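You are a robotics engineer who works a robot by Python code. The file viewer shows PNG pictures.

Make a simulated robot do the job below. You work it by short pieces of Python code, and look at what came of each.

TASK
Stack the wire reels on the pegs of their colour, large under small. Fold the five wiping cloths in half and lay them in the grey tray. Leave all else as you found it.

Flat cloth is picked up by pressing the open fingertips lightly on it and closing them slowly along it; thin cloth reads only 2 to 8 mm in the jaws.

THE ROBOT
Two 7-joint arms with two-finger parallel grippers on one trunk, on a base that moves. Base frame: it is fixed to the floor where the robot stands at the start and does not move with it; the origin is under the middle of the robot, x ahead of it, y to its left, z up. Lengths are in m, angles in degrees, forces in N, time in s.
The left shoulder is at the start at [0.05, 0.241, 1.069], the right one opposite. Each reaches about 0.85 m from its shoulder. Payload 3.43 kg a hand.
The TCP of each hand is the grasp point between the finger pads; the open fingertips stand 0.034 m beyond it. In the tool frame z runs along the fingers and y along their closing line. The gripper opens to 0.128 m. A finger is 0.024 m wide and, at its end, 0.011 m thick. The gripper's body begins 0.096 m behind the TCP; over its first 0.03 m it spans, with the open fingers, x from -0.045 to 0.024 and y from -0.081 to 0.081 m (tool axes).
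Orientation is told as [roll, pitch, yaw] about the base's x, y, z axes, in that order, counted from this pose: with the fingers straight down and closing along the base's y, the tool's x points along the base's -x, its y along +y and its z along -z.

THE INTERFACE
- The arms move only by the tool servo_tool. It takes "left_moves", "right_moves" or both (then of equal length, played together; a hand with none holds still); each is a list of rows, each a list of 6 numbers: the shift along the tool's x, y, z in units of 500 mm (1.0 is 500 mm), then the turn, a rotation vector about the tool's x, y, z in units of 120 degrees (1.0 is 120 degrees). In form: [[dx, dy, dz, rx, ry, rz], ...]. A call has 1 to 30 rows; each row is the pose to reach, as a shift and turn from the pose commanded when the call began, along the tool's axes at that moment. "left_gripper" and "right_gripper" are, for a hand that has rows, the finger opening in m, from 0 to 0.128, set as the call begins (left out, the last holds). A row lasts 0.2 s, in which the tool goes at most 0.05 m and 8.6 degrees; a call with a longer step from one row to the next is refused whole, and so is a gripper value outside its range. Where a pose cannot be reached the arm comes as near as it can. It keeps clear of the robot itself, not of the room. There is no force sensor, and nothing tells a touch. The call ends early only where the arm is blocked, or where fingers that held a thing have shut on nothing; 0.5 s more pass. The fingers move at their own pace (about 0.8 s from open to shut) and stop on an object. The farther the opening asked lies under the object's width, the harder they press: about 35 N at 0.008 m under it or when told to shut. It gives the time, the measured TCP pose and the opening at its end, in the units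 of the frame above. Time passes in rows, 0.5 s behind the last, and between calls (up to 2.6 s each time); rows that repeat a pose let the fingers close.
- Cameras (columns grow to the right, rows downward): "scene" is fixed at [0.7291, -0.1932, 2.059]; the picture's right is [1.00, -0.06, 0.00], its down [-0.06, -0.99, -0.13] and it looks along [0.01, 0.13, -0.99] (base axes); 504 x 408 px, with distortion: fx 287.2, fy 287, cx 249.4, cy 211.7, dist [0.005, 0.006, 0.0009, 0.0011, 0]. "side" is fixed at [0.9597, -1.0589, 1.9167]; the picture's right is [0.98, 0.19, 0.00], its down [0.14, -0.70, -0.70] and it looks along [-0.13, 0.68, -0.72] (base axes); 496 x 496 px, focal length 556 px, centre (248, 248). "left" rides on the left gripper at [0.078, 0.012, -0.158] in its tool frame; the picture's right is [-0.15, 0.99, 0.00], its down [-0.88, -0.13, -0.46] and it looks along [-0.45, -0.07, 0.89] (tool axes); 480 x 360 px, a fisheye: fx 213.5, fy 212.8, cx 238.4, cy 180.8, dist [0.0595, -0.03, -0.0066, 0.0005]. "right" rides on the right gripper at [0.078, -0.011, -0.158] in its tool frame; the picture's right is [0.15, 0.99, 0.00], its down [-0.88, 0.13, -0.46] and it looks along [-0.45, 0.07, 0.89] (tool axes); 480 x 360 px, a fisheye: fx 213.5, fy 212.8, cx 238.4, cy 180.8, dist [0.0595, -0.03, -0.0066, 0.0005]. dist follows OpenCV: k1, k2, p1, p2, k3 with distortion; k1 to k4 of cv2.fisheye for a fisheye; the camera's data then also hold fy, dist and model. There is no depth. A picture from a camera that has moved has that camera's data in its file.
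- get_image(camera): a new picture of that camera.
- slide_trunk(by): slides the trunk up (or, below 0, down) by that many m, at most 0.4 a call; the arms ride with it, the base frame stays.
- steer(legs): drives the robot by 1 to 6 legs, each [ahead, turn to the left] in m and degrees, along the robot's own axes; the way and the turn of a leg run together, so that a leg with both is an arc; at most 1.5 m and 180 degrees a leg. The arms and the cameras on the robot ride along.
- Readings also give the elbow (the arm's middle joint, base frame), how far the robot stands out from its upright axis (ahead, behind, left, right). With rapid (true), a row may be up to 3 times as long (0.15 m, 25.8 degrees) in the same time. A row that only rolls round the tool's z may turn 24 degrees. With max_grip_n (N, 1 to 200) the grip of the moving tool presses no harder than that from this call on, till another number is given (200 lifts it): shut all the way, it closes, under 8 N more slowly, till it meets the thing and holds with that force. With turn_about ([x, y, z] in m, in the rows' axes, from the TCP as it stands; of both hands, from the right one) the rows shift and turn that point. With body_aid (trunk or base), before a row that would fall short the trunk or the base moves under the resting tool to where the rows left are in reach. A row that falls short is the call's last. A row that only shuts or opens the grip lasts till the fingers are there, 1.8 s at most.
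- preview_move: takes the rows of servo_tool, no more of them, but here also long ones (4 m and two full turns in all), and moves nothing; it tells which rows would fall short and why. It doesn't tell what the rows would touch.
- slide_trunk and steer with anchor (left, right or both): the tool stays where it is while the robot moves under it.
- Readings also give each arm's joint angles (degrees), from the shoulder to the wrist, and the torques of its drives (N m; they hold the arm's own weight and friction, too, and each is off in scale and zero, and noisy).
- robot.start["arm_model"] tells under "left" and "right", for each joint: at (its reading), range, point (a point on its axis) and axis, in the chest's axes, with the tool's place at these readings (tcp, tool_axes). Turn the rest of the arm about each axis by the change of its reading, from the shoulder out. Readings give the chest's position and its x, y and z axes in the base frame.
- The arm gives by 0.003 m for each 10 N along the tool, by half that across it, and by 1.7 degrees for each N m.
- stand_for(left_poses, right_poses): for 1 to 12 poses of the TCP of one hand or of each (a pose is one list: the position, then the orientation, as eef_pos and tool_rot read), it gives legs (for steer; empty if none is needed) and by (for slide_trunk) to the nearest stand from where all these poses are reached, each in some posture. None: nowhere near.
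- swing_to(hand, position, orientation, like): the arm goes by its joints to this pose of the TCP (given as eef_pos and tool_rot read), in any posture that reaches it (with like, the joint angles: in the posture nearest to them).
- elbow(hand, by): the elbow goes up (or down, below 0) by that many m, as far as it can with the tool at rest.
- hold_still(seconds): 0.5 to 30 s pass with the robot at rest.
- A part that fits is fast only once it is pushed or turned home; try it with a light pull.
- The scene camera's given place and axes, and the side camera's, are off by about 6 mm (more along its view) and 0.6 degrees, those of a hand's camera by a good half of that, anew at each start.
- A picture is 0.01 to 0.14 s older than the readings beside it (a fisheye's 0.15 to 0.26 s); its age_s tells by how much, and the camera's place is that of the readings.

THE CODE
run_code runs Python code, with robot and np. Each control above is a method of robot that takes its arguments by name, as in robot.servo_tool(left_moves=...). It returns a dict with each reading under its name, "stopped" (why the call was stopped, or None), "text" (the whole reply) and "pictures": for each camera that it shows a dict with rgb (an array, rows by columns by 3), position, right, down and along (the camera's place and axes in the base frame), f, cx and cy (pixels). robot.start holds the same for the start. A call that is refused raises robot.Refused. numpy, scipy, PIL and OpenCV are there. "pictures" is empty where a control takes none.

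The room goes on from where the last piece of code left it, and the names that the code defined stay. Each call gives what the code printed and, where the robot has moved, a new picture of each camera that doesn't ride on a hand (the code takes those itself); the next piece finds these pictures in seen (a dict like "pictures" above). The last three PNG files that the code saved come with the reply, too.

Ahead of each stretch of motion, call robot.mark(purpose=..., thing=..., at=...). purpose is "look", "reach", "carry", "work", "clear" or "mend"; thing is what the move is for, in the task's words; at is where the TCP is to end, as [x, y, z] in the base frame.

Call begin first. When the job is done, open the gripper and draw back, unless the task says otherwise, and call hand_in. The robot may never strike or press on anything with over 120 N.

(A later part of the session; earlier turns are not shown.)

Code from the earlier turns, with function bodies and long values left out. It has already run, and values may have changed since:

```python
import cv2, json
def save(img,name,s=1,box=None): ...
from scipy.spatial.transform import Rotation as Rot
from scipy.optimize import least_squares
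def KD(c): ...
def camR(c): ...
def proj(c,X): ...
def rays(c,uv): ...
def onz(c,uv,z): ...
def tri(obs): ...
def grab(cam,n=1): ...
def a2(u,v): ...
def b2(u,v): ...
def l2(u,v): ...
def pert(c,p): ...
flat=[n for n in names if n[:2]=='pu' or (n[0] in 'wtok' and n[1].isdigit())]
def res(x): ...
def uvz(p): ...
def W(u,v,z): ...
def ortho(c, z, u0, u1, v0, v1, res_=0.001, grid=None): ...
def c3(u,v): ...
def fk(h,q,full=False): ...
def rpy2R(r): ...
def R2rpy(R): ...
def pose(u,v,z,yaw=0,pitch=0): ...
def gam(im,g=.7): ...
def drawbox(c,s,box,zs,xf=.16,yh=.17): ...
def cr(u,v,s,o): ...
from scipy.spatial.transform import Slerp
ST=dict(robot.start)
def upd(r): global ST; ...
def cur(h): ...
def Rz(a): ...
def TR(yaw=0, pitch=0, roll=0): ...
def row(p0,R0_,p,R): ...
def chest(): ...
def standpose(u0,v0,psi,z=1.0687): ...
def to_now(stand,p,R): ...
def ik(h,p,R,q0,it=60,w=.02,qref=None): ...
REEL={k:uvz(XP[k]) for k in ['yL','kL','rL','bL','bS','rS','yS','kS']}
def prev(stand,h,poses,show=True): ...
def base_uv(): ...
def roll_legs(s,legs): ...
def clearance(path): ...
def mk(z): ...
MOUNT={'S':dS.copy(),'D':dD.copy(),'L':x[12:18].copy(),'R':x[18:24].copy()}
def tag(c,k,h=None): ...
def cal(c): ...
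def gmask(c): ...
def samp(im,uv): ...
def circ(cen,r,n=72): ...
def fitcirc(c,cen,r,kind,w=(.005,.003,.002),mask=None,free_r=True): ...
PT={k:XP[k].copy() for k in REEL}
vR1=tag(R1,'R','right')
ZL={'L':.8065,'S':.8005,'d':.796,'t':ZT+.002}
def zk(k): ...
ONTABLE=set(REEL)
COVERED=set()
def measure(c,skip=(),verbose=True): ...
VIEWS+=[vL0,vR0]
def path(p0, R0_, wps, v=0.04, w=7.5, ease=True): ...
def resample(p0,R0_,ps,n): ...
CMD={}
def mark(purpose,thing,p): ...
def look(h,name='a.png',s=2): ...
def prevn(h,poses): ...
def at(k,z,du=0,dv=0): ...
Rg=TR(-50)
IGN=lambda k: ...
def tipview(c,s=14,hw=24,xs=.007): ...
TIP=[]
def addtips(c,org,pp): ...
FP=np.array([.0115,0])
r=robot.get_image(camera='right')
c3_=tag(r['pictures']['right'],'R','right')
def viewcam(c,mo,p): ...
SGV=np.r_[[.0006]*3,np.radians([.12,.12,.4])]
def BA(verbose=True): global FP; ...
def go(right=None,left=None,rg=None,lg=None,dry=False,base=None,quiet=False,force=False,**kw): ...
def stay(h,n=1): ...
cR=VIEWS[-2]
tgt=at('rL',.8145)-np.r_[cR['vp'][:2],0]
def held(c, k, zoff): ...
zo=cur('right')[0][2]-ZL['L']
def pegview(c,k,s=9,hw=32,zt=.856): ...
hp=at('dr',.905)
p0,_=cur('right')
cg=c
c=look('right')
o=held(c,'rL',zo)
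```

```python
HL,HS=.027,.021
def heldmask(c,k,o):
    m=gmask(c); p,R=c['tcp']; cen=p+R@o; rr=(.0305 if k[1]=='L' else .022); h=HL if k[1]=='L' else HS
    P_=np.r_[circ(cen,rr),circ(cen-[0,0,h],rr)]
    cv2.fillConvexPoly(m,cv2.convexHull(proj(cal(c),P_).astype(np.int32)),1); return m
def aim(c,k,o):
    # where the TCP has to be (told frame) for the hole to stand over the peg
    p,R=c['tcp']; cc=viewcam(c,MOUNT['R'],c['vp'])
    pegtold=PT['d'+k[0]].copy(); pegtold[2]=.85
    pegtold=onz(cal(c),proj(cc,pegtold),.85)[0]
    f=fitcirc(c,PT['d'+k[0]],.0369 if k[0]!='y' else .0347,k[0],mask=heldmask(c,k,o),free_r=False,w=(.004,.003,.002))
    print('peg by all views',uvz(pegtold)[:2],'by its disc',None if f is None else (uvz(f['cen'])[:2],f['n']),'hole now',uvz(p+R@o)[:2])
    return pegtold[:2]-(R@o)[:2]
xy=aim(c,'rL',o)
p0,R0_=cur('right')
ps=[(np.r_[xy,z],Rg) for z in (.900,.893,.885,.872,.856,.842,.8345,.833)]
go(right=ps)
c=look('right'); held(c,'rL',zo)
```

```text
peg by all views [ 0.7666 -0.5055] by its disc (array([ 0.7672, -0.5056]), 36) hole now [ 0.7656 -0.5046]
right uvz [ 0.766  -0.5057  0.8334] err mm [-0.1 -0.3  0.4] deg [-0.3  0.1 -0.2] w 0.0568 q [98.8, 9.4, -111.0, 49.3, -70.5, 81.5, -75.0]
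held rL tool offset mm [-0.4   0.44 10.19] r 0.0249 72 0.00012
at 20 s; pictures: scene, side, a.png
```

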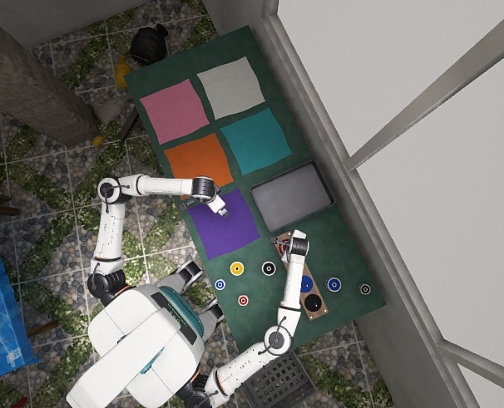

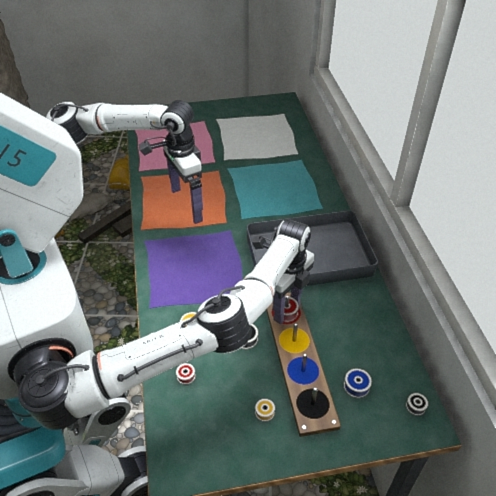

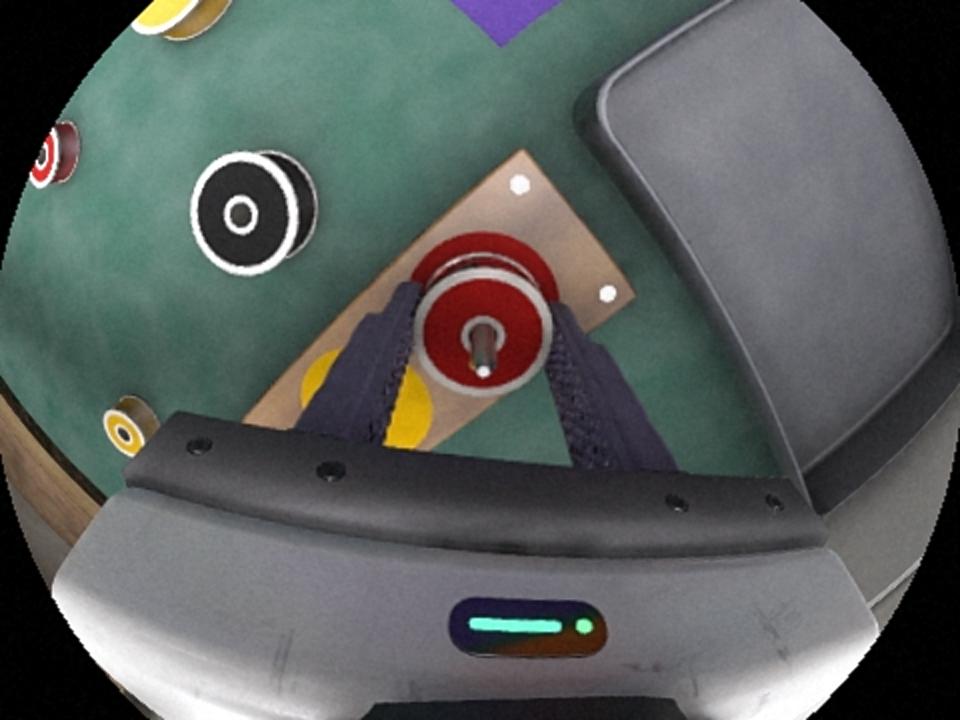

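```python
NAME={k:{'L':'large','S':'small'}[k[1]]+' '+{'r':'red','y':'yellow','b':'blue','k':'black'}[k[0]]+' wire reel' for k in REEL}
ZG=.8145
def release(k,w):
    mark('clear',NAME[k],cur('right')[0]); go(right=stay('right'),rg=w); COVERED.add('d'+k[0])
def reach(k,R,w,tgt=None,zup=.898,dry=False):
    p0,R0_=cur('right'); tgt=at(k,ZG) if tgt is None else tgt
    up=np.r_[p0[:2],max(zup,p0[2]+.01)]; ab=tgt+[0,0,.04]
    mid=np.r_[(.55*up+.45*ab)[:2],up[2]+.012]; Rm=Slerp([0,1],Rot.from_matrix([R0_,R]))(.5).as_matrix()
    ps=path(p0,R0_,[(up,R0_),(mid,Rm),(ab,R),(tgt,R)])
    if not dry: mark('reach',NAME[k],tgt)
    go(right=ps,rg=w,dry=dry)
def check(k):
    c=look('right'); VIEWS.append(measure(c)); p,R=c['tcp']
    f=fitcirc(c,PT[k],.0247 if k[1]=='L' else .0166,'ring'); o=R.T@(f['cen']-p); print('reel in tool mm',np.round(o*1e3,1)); return o
def grip(k):
    global zo
    go(right=stay('right'),rg=0,max_grip_n=18); ONTABLE.discard(k); zo=cur('right')[0][2]-ZL[k[1]]
def zplace(k): return ZL['d']+zo+(HL if k[1]=='L' else HL+HS)+.0008
def carry(k,R,dry=False,ztop=.917):
    p0,R0_=cur('right'); hgt=zo+(HL if k[1]=='L' else HS); hp=at('d'+k[0],.8575+.011+hgt)
    hp[:2]-=(R@R0_.T@(np.r_[PT[k][:2],p0[2]]-p0))[:2]*(abs(R0_[2,2])<.99)
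    Rm=Slerp([0,1],Rot.from_matrix([R0_,R]))(.7).as_matrix()
    ps=path(p0,R0_,[(p0+[0,0,.05]+.06*(hp-p0)*[1,1,0],R0_),(np.r_[(.5*p0+.5*hp)[:2],hp[2]+.012],Rm),(hp,R)])
    if not dry: mark('carry',NAME[k],np.r_[hp[:2],zplace(k)])
    go(right=ps,dry=dry)
def inspect(k):
    c=look('right'); o=held(c,k,zo); VIEWS.append(measure(c,skip=['d'+k[0]])); BA(); return aim(c,k,o)
def lower(k,xy,R):
    z0=cur('right')[0][2]; z1=zplace(k)
    zs=[z0-.005,z0-.012,z0-.02]; n=int(np.ceil((zs[-1]-z1-.004)/.016)); zs+=list(np.linspace(zs[-1],z1+.004,n+1)[1:])+[z1]
    go(right=[(np.r_[xy,z],R) for z in zs]); c=look('right','b.png'); held(c,k,zo)
release('rL',.078)
reach('yL',Rg,.078); o=check('yL')
assert np.abs(o[:2]).max()<.003
grip('yL'); carry('yL',Rg); xy=inspect('yL')
```

```text
right uvz [ 0.7661 -0.5058  0.8334] err mm [ 0.1 -0.   0. ] deg [ 0.  -0.1  0. ] w 0.0779 q [98.8, 9.5, -111.0, 49.4, -70.5, 81.5, -74.9]
right uvz [ 0.529  -0.4962  0.8144] err mm [-0.1  0.1 -0.1] deg [ 0.1  0.  -0.2] w 0.0779 q [109.2, 15.3, -114.0, 107.1, -76.6, 67.2, -26.6]
  yL [1.7 0.2] 0.0249 72;  bS [ 1.3 -0.1] 0.0168 72;
reel in tool mm [-1.1  1.4  9.7]
right uvz [ 0.5292 -0.4961  0.8145] err mm [0.1 0.1 0.1] deg [0. 0. 0.] w 0.0578 q [109.2, 15.3, -114.0, 107.1, -76.6, 67.2, -26.6]
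right uvz [ 0.7658 -0.5895  0.9044] err mm [ 0.5  0.4 -0.9] deg [ 0.1 -0.   0.4] w 0.0578 q [109.0, 24.8, -111.5, 65.2, -68.8, 85.5, -75.9]
held yL tool offset mm [-1.17  0.44  9.81] r 0.02493 72 0.00011
  kL [ 1.1 -0.4] 0.0246 72;  rS [ 1.5 -0.7] 0.0167 72;  yS [ 1.2 -0.7] 0.0166 72;
rms 0.52 z {'L': 0.8045, 'S': 0.7986, 'd': 0.7947, 't': 0.7784} sdz 1.23 fp [11.4962  0.0906]
R mount [-1.9584  4.5197  8.2859  1.4522 -1.2282  1.7725]
last view [-0.5996 -0.0524  0.0927  0.3813  1.5783  1.7922]
{'yL': (0.5295, -0.4963), 'kL': (0.6543, -0.5525), 'rL': (0.5557, -0.7559), 'bL': (0.8796, -0.7283), 'bS': (0.4355, -0.5284), 'rS': (0.4989, -0.6296), 'yS': (0.6597, -0.7527), 'kS': (0.993, -0.8015), 'dr': (0.7661, -0.5048), 'dy': (0.7657, -0.59), 'db': (0.7658, -0.6753), 'dk': (0.7656, -0.7606)}
peg by all views [ 0.7664 -0.5902] by its disc (array([ 0.7652, -0.5889]), 29) hole now [ 0.7669 -0.5901]
at 27 s; pictures: scene, side, a.png
```

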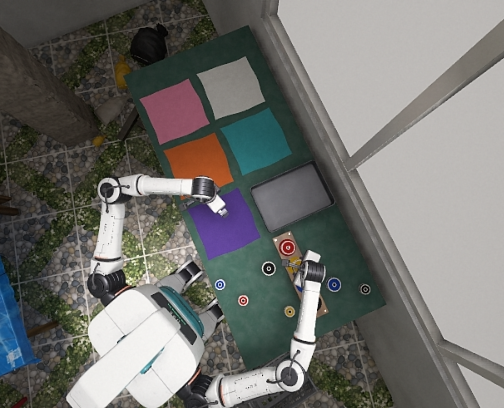

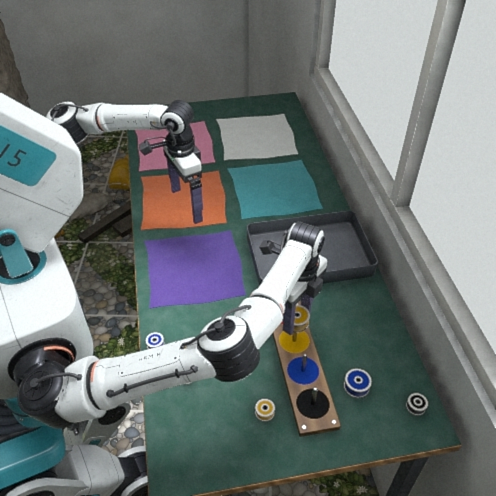

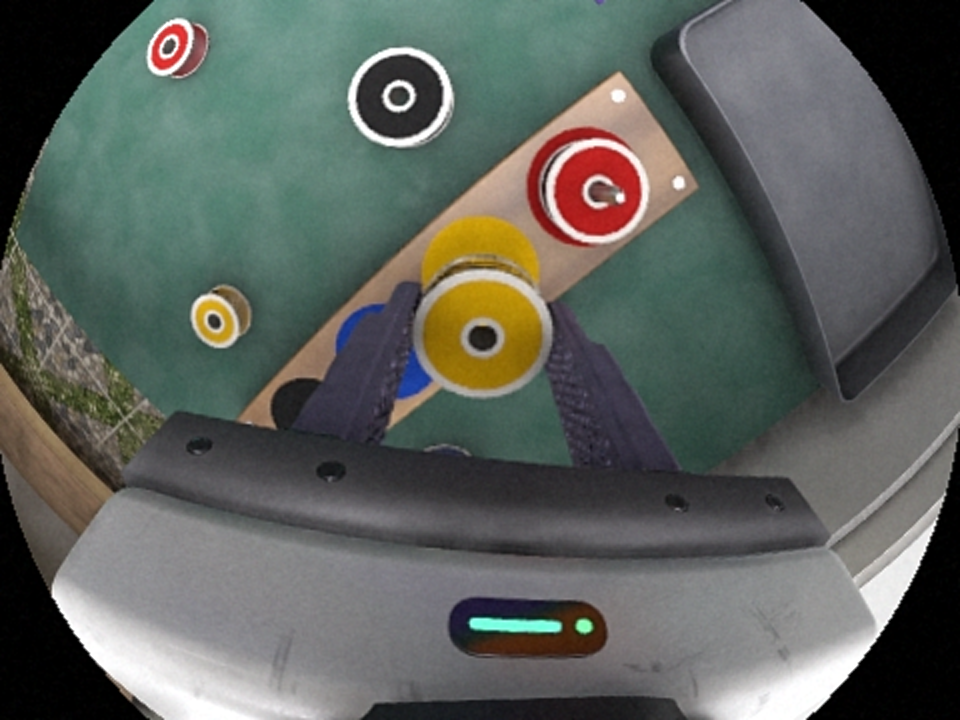

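```python
def lower(k,xy,R):
    z0=cur('right')[0][2]; z1=zplace(k)
    zs=[z0-.005,z0-.012,z0-.02]; n=int(np.ceil((zs[-1]-z1-.004)/.016)); zs+=list(np.linspace(zs[-1],z1+.004,n+1)[1:])+[z1]
    r=go(right=[(np.r_[xy,z],R) for z in zs]); c=look('right','b.png'); o2=held(c,k,zo)
    assert not r['stopped'] and abs(cur('right')[0][2]-z1)<.002 and np.linalg.norm(o2-OH)<.002
def inspect(k):
    global OH
    c=look('right'); OH=held(c,k,zo); VIEWS.append(measure(c,skip=['d'+k[0]])); BA(); return aim(c,k,OH)
OH=held(VIEWS[-1],'yL',zo)
lower('yL',xy,Rg); release('yL',.078)
reach('kL',Rg,.078,tgt=at('kL',ZG,.0005,0)); o=check('kL')
assert np.abs(o[:2]).max()<.003
grip('kL'); carry('kL',Rg); xy=inspect('kL')
```

```text
held yL tool offset mm [-1.14  0.39  9.81] r 0.02488 72 0.00011
right uvz [ 0.7652 -0.5892  0.8329] err mm [-0.1  0.4  0.6] deg [-0.4 -0.  -0.1] w 0.0578 q [102.4, 24.9, -113.2, 66.7, -72.4, 78.8, -74.0]
held yL tool offset mm [-0.92  0.33  9.81] r 0.02489 71 0.00016
right uvz [ 0.7653 -0.589   0.8329] err mm [0.1 0.2 0. ] deg [ 0.1 -0.   0. ] w 0.0775 q [102.4, 24.9, -113.2, 66.7, -72.4, 78.8, -74.0]
right uvz [ 0.6545 -0.5527  0.8145] err mm [-0.2 -0.1  0. ] deg [ 0.2  0.1 -0.1] w 0.0775 q [106.4, 26.2, -116.0, 92.5, -75.2, 71.2, -51.3]
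  kL [-0.9  0.9] 0.0241 72;  rS [4.1 3.3] 0.0161 72;
reel in tool mm [ 1.5 -0.3 10. ]
right uvz [ 0.6544 -0.5529  0.8145] err mm [-0.1 -0.3  0. ] deg [0. 0. 0.] w 0.0574 q [106.5, 26.2, -116.0, 92.5, -75.2, 71.3, -51.3]
right uvz [ 0.7666 -0.7612  0.9053] err mm [ 1.  -0.6 -0.2] deg [ 0.1  0.2 -0.1] w 0.0574 q [114.1, 50.1, -114.3, 79.3, -73.9, 87.7, -86.2]
held kL tool offset mm [0.04 0.33 9.99] r 0.02489 72 0.00014
  yS [-1.1  0.2] 0.0167 72;  db [-1.   0.5] 0.0368 72;
rms 0.65 z {'L': 0.8044, 'S': 0.7984, 'd': 0.7946, 't': 0.7784} sdz 1.21 fp [11.5095  0.1447]
R mount [-1.876   4.5239  7.9349  1.6752 -0.8215  1.6845]
last view [ 1.087   0.0165 -0.3351 -0.1532 -0.2681  0.0986]
{'yL': (0.5295, -0.4962), 'kL': (0.6542, -0.5525), 'rL': (0.5556, -0.7559), 'bL': (0.8796, -0.7283), 'bS': (0.4354, -0.5284), 'rS': (0.4988, -0.6295), 'yS': (0.6596, -0.7527), 'kS': (0.993, -0.8015), 'dr': (0.7661, -0.5048), 'dy': (0.7657, -0.59), 'db': (0.7658, -0.6752), 'dk': (0.7656, -0.7606)}
peg by all views [ 0.7646 -0.7603] by its disc (array([ 0.7646, -0.7601]), 38) hole now [ 0.7668 -0.7609]
at 35 s; pictures: scene, side, b.png, a.png
```

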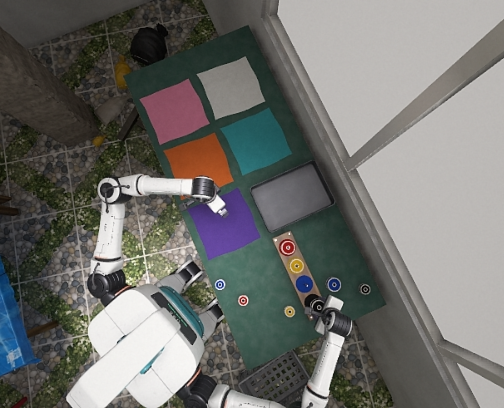

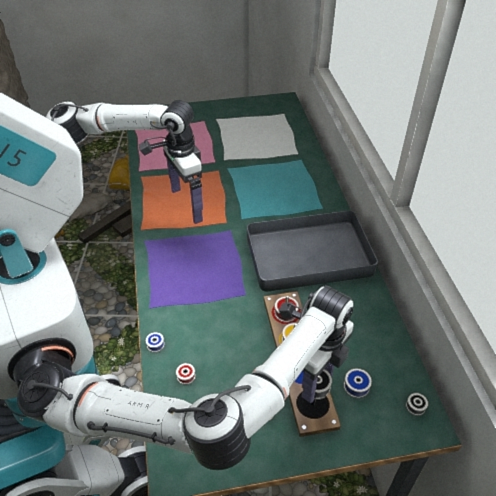

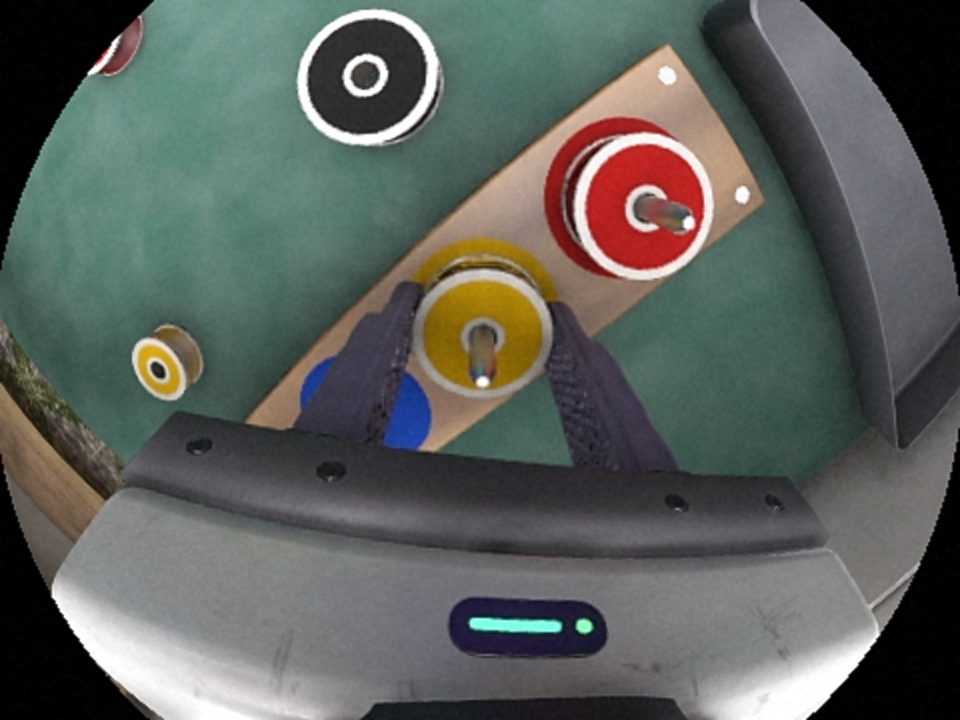

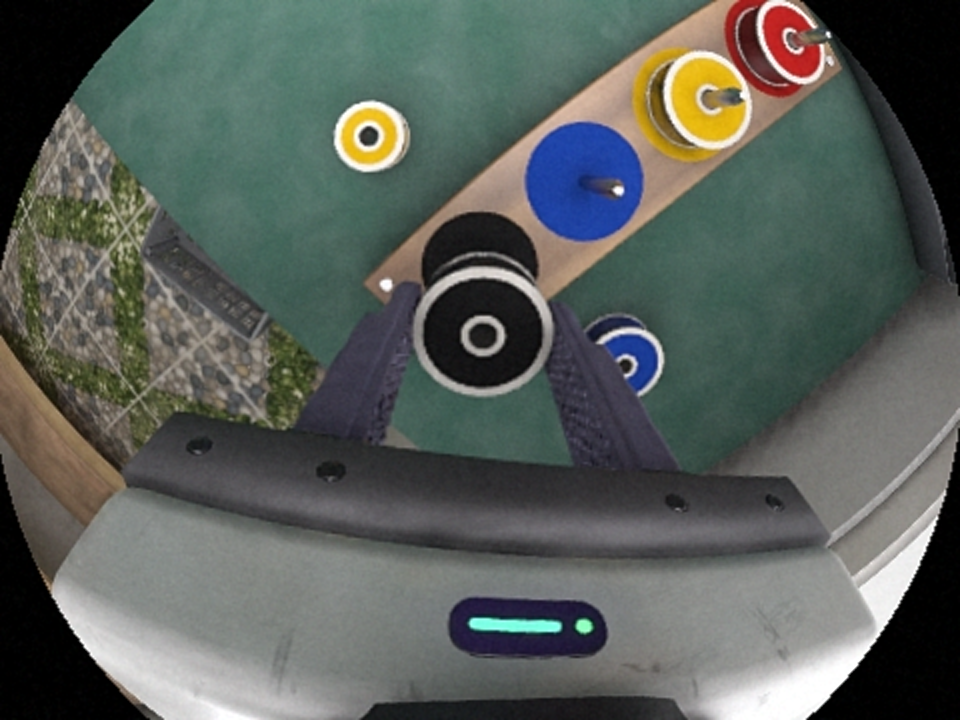

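```python
del VIEWS[-2]
def look(h,name='a.png',s=2):
    grab(h); c=tag(grab(h),h[0].upper(),h)
    if name: save(c['rgb'],name,s)
    return c
old=VIEWS.pop(); xy=inspect('kL'); print(VIEWS[-1]['position']-old['position'], old['tcp'][1].T@(old['position']-old['tcp'][0]))
lower('kL',xy,Rg); release('kL',.078)
reach('bL',Rg,.078,dry=True)
```

```text
held kL tool offset mm [0.02 0.34 9.99] r 0.02494 72 0.00013
  yS [-1.2  0.3] 0.0168 72;  db [-1.   0.5] 0.0369 72;
rms 0.52 z {'L': 0.8046, 'S': 0.7987, 'd': 0.7948, 't': 0.7785} sdz 1.22 fp [11.4929  0.0762]
R mount [-1.9545  4.4728  8.3435  1.6686 -1.25    1.6398]
last view [ 0.6843  0.0177 -0.1521 -0.4441 -0.7723  0.995 ]
{'yL': (0.5295, -0.4963), 'kL': (0.6541, -0.5525), 'rL': (0.5555, -0.7558), 'bL': (0.8793, -0.7282), 'bS': (0.4354, -0.5284), 'rS': (0.4988, -0.6295), 'yS': (0.6595, -0.7525), 'kS': (0.9926, -0.8014), 'dr': (0.766, -0.5048), 'dy': (0.7655, -0.59), 'db': (0.7656, -0.6752), 'dk': (0.7654, -0.7605)}
peg by all views [ 0.7648 -0.7603] by its disc (array([ 0.7647, -0.7602]), 38) hole now [ 0.7669 -0.7609]
[0. 0. 0.] [ 0.0774 -0.0114 -0.1572]
right uvz [ 0.7645 -0.7598  0.8326] err mm [-0.   0.7 -0. ] deg [ 0.  -0.1  0.3] w 0.0574 q [107.9, 50.6, -117.6, 81.9, -76.8, 78.4, -84.9]
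held kL tool offset mm [-0.1   0.11  9.99] r 0.02492 71 0.00015
right uvz [ 0.7644 -0.7599  0.8326] err mm [-0.  -0.1  0. ] deg [-0.   0.  -0.1] w 0.0775 q [107.9, 50.6, -117.5, 81.9, -76.8, 78.4, -85.0]
8 rows: every row is in reach
at 38 s; pictures: scene, side, a.png, b.png
```

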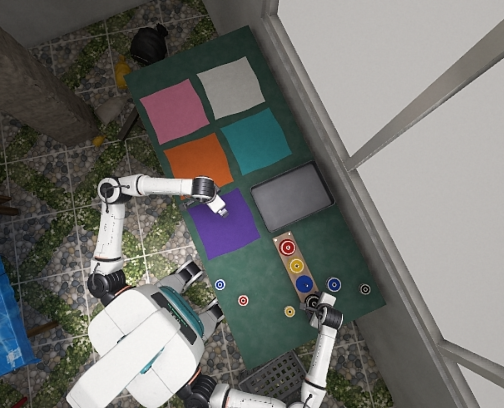

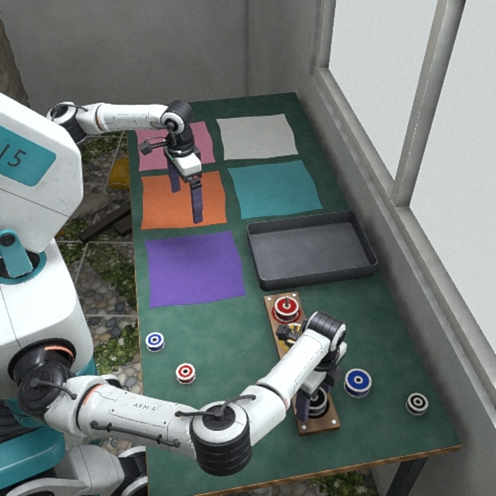

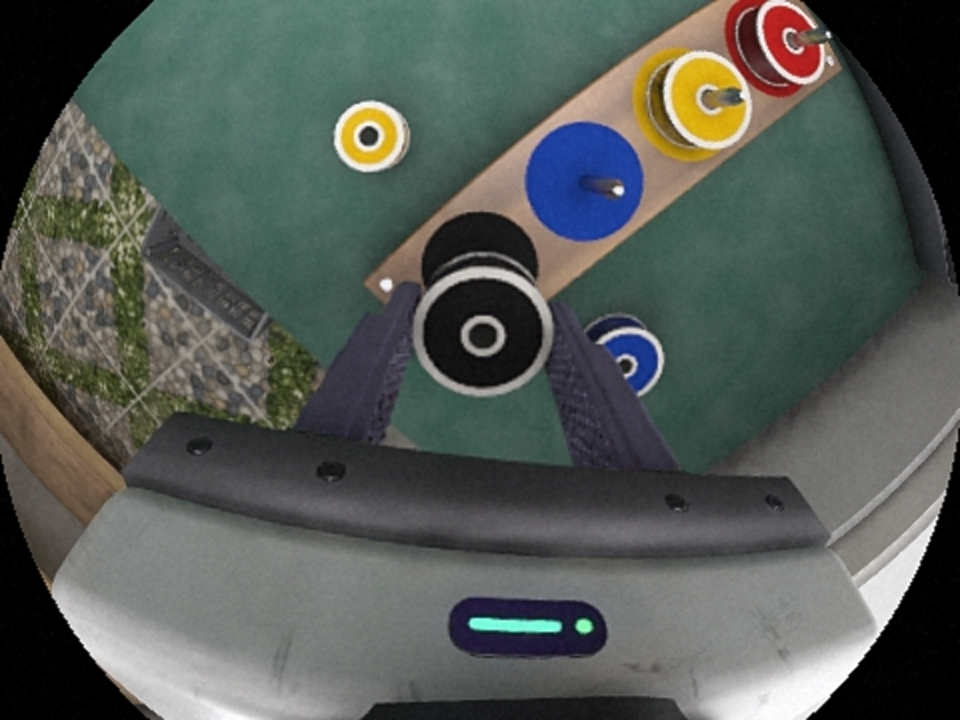

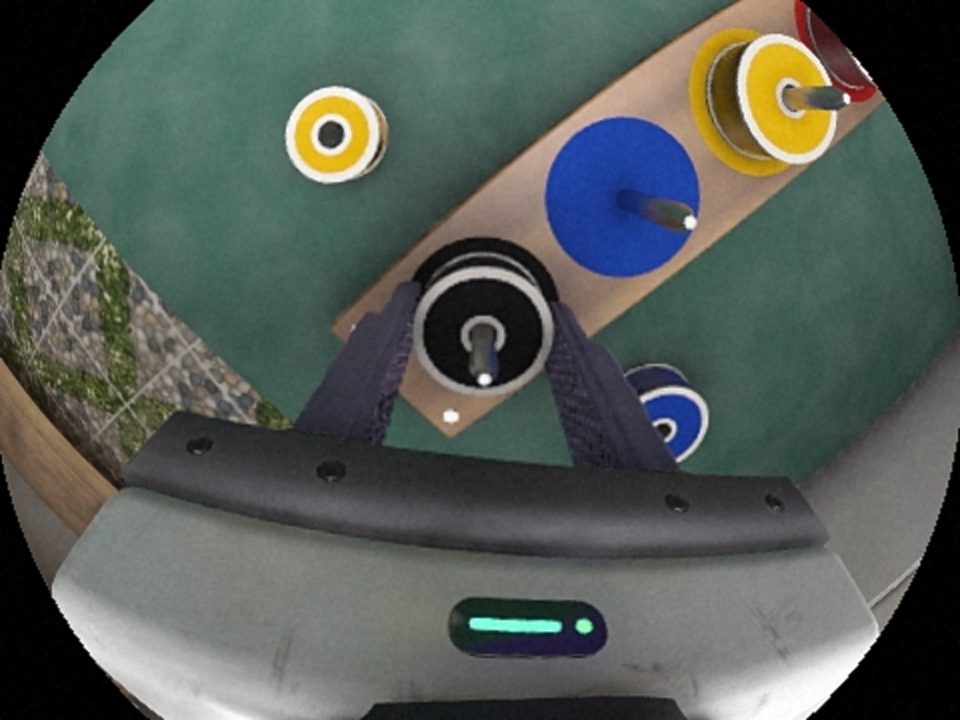

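```python
reach('bL',Rg,.078); o=check('bL')
assert np.abs(o[:2]).max()<.003
grip('bL'); carry('bL',Rg); xy=inspect('bL')
```

```text
right uvz [ 0.8787 -0.7277  0.8148] err mm [-0.7  0.5  0.3] deg [-0.  -0.1  0.3] w 0.0775 q [92.7, 22.4, -111.5, 24.6, -70.3, 83.9, -111.5]
  bL [-1.1  1.3] 0.0242 72;  yS [4.3 1.6] 0.0163 56;  db [ 1.5 -0.1] 0.036 47;
reel in tool mm [ 0.9  0.2 10.2]
right uvz [ 0.879  -0.7278  0.8148] err mm [ 0.4 -0.1  0. ] deg [0. 0. 0.] w 0.0568 q [92.6, 22.2, -111.5, 24.3, -70.3, 83.9, -111.6]
right uvz [ 0.7665 -0.6755  0.9059] err mm [ 0.9 -0.3  0.2] deg [ 0.   0.1 -0.3] w 0.0568 q [112.1, 38.0, -113.6, 74.7, -70.7, 85.8, -79.3]
held bL tool offset mm [-0.88  0.37 10.19] r 0.02492 72 0.00013
  yS [-1.1 -0.4] 0.0167 72;
rms 0.58 z {'L': 0.8045, 'S': 0.7985, 'd': 0.7947, 't': 0.7784} sdz 1.21 fp [11.4942  0.0822]
R mount [-1.949   4.5855  8.305   1.1692 -1.2425  1.6732]
last view [ 0.4755  0.5486 -0.2625 -1.3071 -0.212  -1.7814]
{'yL': (0.5294, -0.4962), 'kL': (0.654, -0.5525), 'rL': (0.5555, -0.7558), 'bL': (0.8792, -0.7281), 'bS': (0.4353, -0.5284), 'rS': (0.4987, -0.6295), 'yS': (0.6594, -0.7526), 'kS': (0.9925, -0.8013), 'dr': (0.7659, -0.5048), 'dy': (0.7654, -0.59), 'db': (0.7656, -0.6752), 'dk': (0.7653, -0.7605)}
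peg by all views [ 0.7649 -0.6756] by its disc (array([ 0.7646, -0.6755]), 38) hole now [ 0.7674 -0.676 ]
at 43 s; pictures: scene, side, a.png
```

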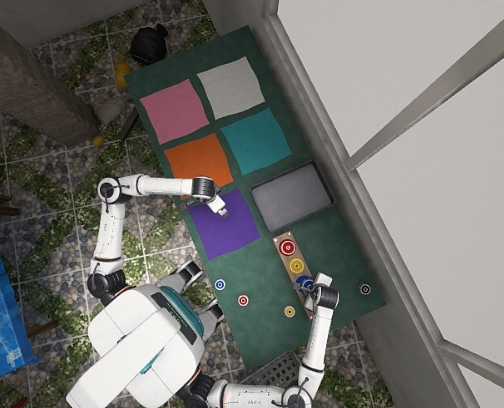

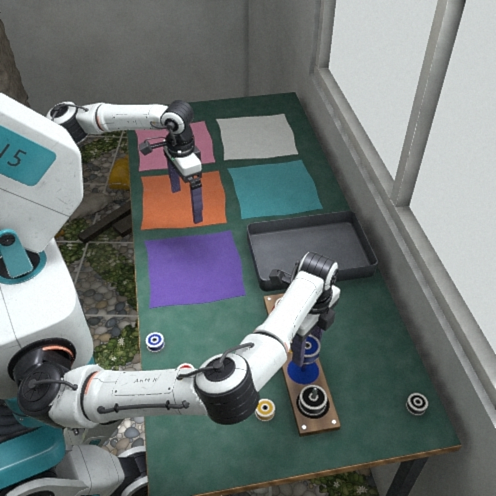

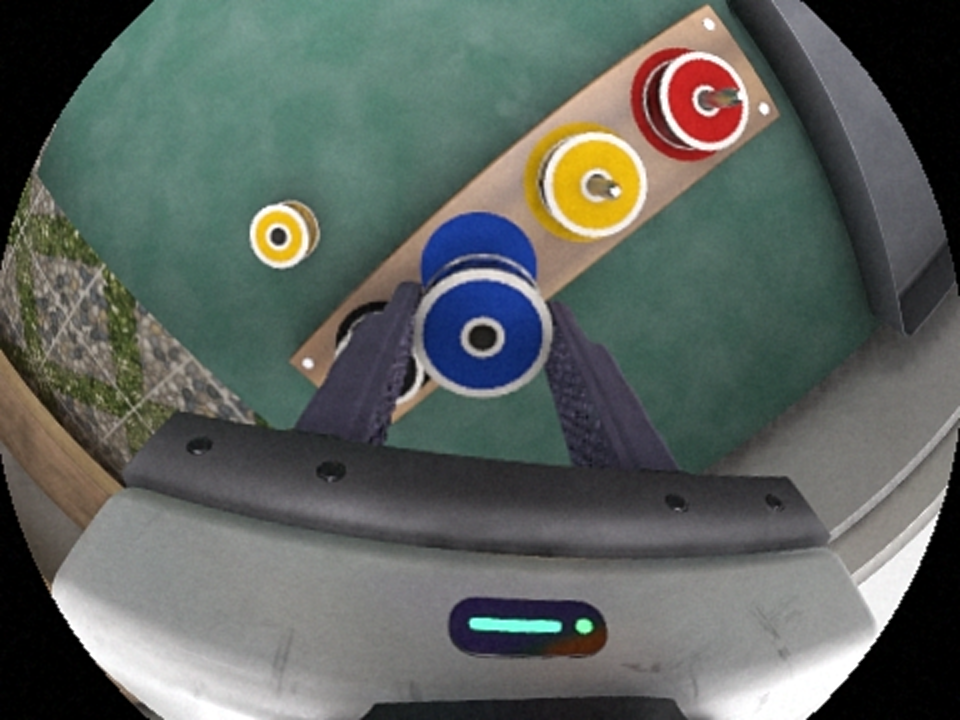

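```python
del VIEWS[-2]; VIEWS.pop()
def check(k):
    c=look('right'); p,R=c['tcp']
    f=fitcirc(c,PT[k],.0247 if k[1]=='L' else .0166,'ring'); o=R.T@(f['cen']-p); print('reel in tool mm',np.round(o*1e3,1),f['r']); return o
xy=inspect('bL'); lower('bL',xy,Rg); release('bL',.076)
Rk=TR(0,32); tk=at('kS',.8158,-.0105,0)
reach('kS',Rk,.064,tgt=tk,dry=True)
```

```text
held bL tool offset mm [-0.9   0.37 10.19] r 0.02492 72 0.00013
  yS [-1.  -0.5] 0.0167 72;
rms 0.52 z {'L': 0.8048, 'S': 0.7988, 'd': 0.795, 't': 0.7787} sdz 1.21 fp [11.4971  0.0995]
R mount [-1.9975  4.4759  8.265   1.6799 -1.4815  1.6169]
last view [ 0.3782  0.4322 -0.2154 -1.0564 -0.1747 -1.4535]
{'yL': (0.5294, -0.4963), 'kL': (0.654, -0.5525), 'rL': (0.5554, -0.7558), 'bL': (0.8791, -0.7282), 'bS': (0.4354, -0.5284), 'rS': (0.4987, -0.6295), 'yS': (0.6593, -0.7525), 'kS': (0.9924, -0.8014), 'dr': (0.7658, -0.5048), 'dy': (0.7654, -0.59), 'db': (0.7654, -0.6752), 'dk': (0.7652, -0.7605)}
peg by all views [ 0.7649 -0.6756] by its disc (array([ 0.7646, -0.6755]), 37) hole now [ 0.7674 -0.676 ]
right uvz [ 0.7642 -0.6749  0.8327] err mm [ 0.1  0.3 -0.3] deg [0.  0.2 0.2] w 0.0568 q [106.2, 38.4, -116.8, 77.0, -73.4, 77.1, -78.3]
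held bL tool offset mm [-0.94  0.39 10.19] r 0.02493 72 0.00014
right uvz [ 0.7634 -0.6743  0.8328] err mm [-0.9  0.5  0.1] deg [ 0.1 -0.  -0. ] w 0.0756 q [106.2, 38.4, -116.8, 77.3, -73.4, 77.1, -78.2]
12 rows: every row is in reach
at 46 s; pictures: scene, side, a.png, b.png
```

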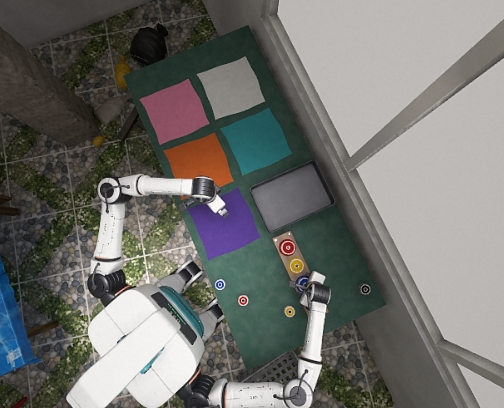

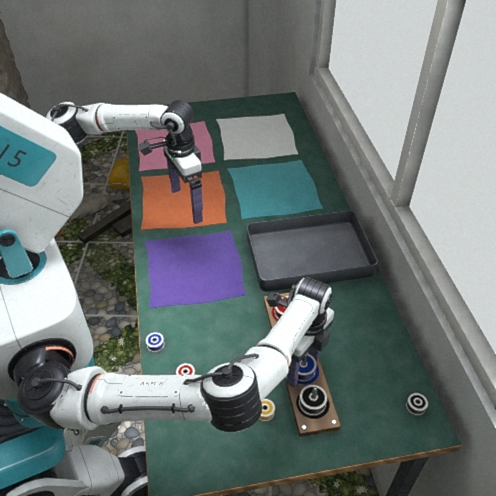

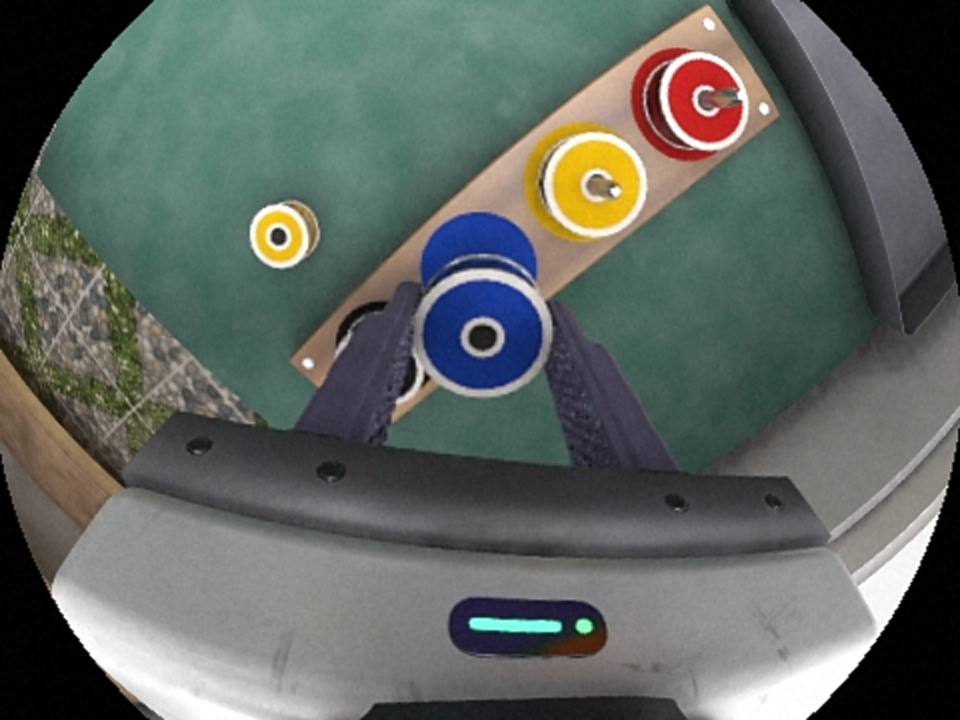

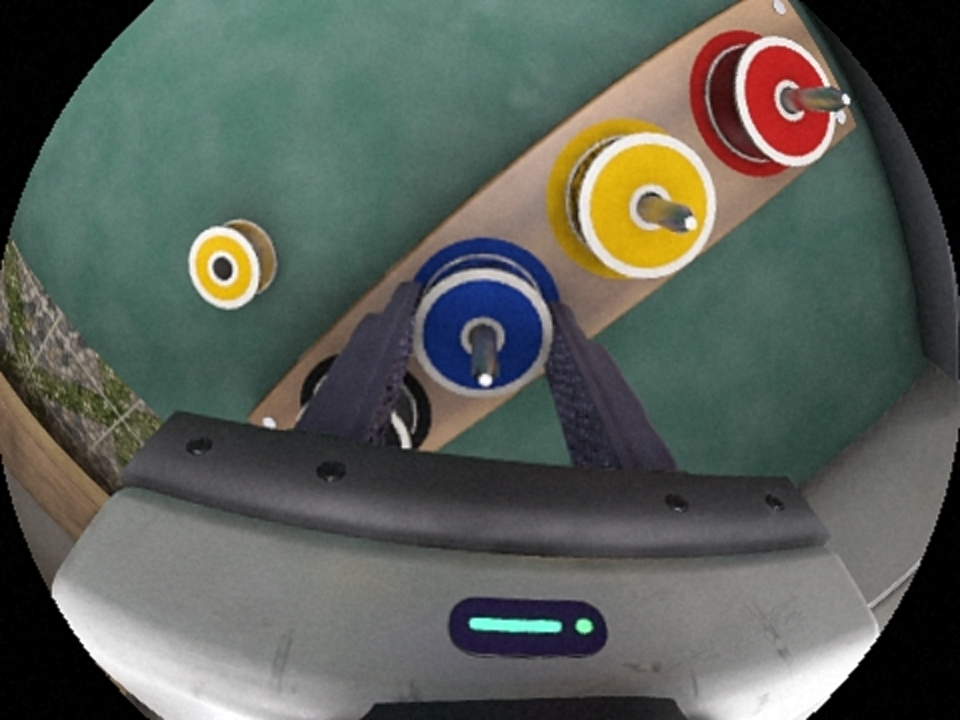

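```python
reach('kS',Rk,.068,tgt=tk)
```

```text
right uvz [ 0.9823 -0.8022  0.8165] err mm [ 0.4 -0.9  0.7] deg [-0.3 -0.3  0. ] w 0.0677 q [93.2, 38.3, -112.9, 44.1, -88.6, 48.3, -151.1]
at 49 s; pictures: scene, side
```

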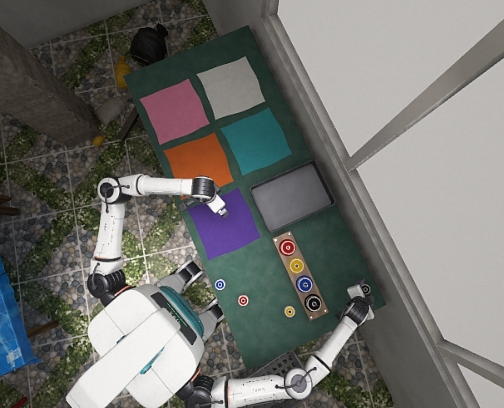

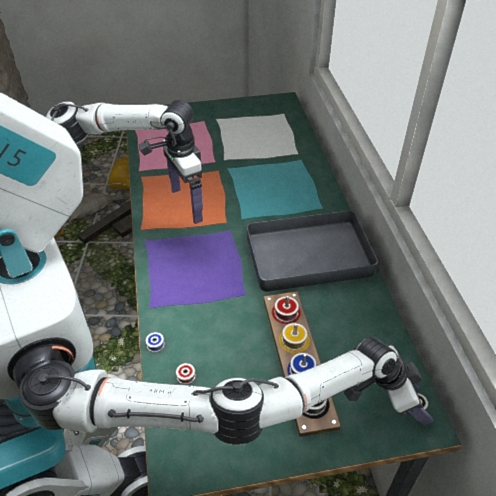

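```python
o=check('kS'); c=look('right'); p,R=c['tcp']; print(R.T@(PT['kS']-p)*1e3); measure(c);
```

```text
reel in tool mm [-1.7  1.1 22. ] 0.016889091876621718
[ 0.8681  0.9891 20.3334]
  kS [3.1 0.1] 0.0169 72;
at 49 s; pictures: a.png
```

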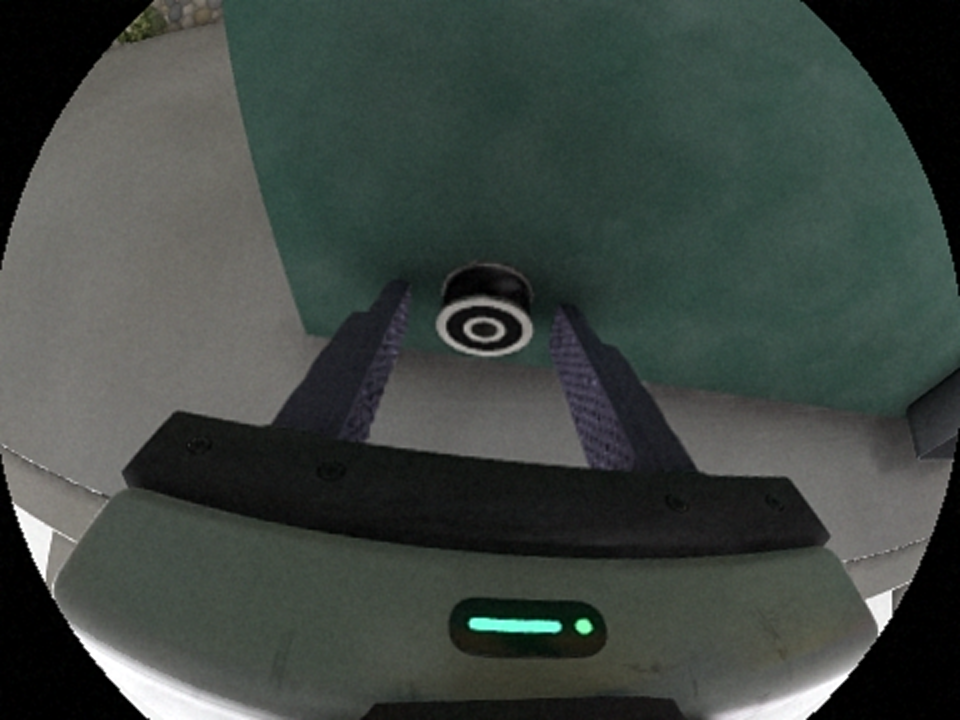

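```python
VIEWS.append(c); BA()
cc=viewcam(c,MOUNT['R'],c['vp']); reel_told=onz(cal(c),proj(cc,PT['kS']),ZL['S']-c['vp'][2])[0]
grip('kS'); zo=cur('right')[0][2]-reel_told[2]; off=reel_told-cur('right')[0]; print(uvz(off))
p0,_=cur('right'); hp=at('dk',.8575+.021+zo+HS)-np.r_[off[:2],0]
mark('carry',NAME['kS'],np.r_[hp[:2],zplace('kS')])
go(right=path(p0,Rk,[(p0+[0,0,.04]+.12*(hp-p0)*[1,1,0],Rk),(np.r_[(.45*p0+.55*hp)[:2],hp[2]],Rk),(hp,Rk)]))
```

```text
rms 0.52 z {'L': 0.8061, 'S': 0.8001, 'd': 0.7963, 't': 0.7799} sdz 0.91 fp [11.5692  0.4593]
R mount [-2.002   4.5514  6.931   2.0952 -1.507   1.7666]
last view [-0.4529  0.0129 -0.61   -0.0349  0.1363 -0.0854]
{'yL': (0.5291, -0.4961), 'kL': (0.6537, -0.5523), 'rL': (0.5552, -0.7557), 'bL': (0.879, -0.7281), 'bS': (0.4351, -0.5282), 'rS': (0.4984, -0.6294), 'yS': (0.6591, -0.7524), 'kS': (0.9924, -0.8012), 'dr': (0.7656, -0.5047), 'dy': (0.7652, -0.5898), 'db': (0.7652, -0.6751), 'dk': (0.7651, -0.7604)}
right uvz [ 0.9823 -0.8022  0.8163] err mm [ 0.   0.1 -0.2] deg [-0.1 -0.  -0.1] w 0.0406 q [93.2, 38.3, -112.9, 44.2, -88.7, 48.3, -151.0]
[ 0.0105  0.0007 -0.0156]
right uvz [ 0.7547 -0.761   0.916 ] err mm [0.2 0.1 0.9] deg [ 0.2  0.1 -0. ] w 0.0406 q [122.9, 65.6, -119.9, 116.2, -108.2, 72.3, -109.1]
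at 52 s; pictures: scene, side
```

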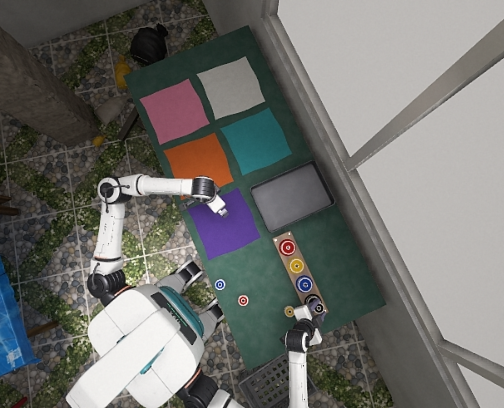

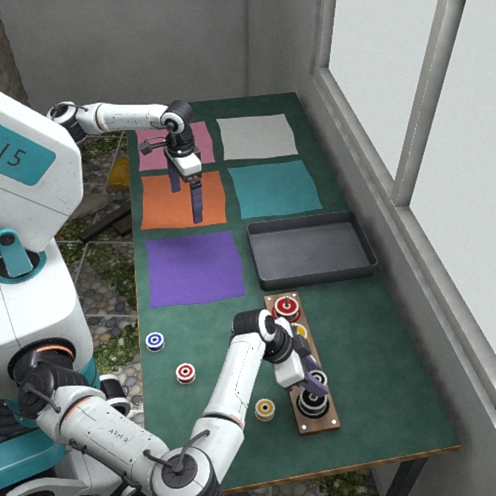

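```python
c=look('right'); p,R=c['tcp']
def held(c,k,zoff,off=np.zeros(3)):
    p,R=c['tcp']; f=fitcirc(c,p+[off[0],off[1],-zoff],.0249 if k[1]=='L' else .0168,'ring',mask=np.zeros(c['rgb'].shape[:2],np.uint8))
    o=R.T@(f['cen']-p); print('held',k,'tool offset mm',np.round(o*1e3,2),'r',round(f['r'],5),f['n'],round(f['rms'],5)); return o
OH=held(c,'kS',zo,off); print(uvz(p+R@OH),uvz(PT['dk']))
def overlay(c,cc,cen,curves,s=10,hw=40):
    H,W_=c['rgb'].shape[:2]
    o=np.minimum(np.maximum(proj(cc,cen)[0].round().astype(int)-hw,0),[W_-2*hw,H-2*hw])
    im=cv2.resize(gam(c['rgb'])[o[1]:o[1]+2*hw,o[0]:o[0]+2*hw],None,fx=s,fy=s,interpolation=cv2.INTER_CUBIC)
    for P_ in curves:
        for u in (proj(cc,P_)-o+.5)*s-.5: cv2.circle(im,tuple(u.round().astype(int)),1,(255,0,255),-1)
    return im
hc=p+R@OH; b=PT['dk']
cv=[circ(hc,.021,40),circ(hc-[0,0,HS],.021,40),circ(np.r_[b[:2],.8575],.002,10),circ(b+[0,0,HL],.029,40),circ(b+[0,0,HL],.0045,12)]
d=tag(grab('side'),'D'); s_=tag(grab('scene'),'S')
save(overlay(c,cal(c),hc-[0,0,.04],cv,s=8,hw=60),'b.png'); save(np.hstack([overlay(d,cal(d),hc-[0,0,.03],cv,s=12,hw=28),overlay(s_,cal(s_),hc,cv,s=12,hw=28)]),'c.png')
```

```text
held kS tool offset mm [-0.39 -0.24 18.6 ] r 0.01671 72 0.00022
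[ 0.7649 -0.7612  0.9004] [ 0.7651 -0.7604  0.7963]
at 52 s; pictures: a.png, b.png, c.png
```

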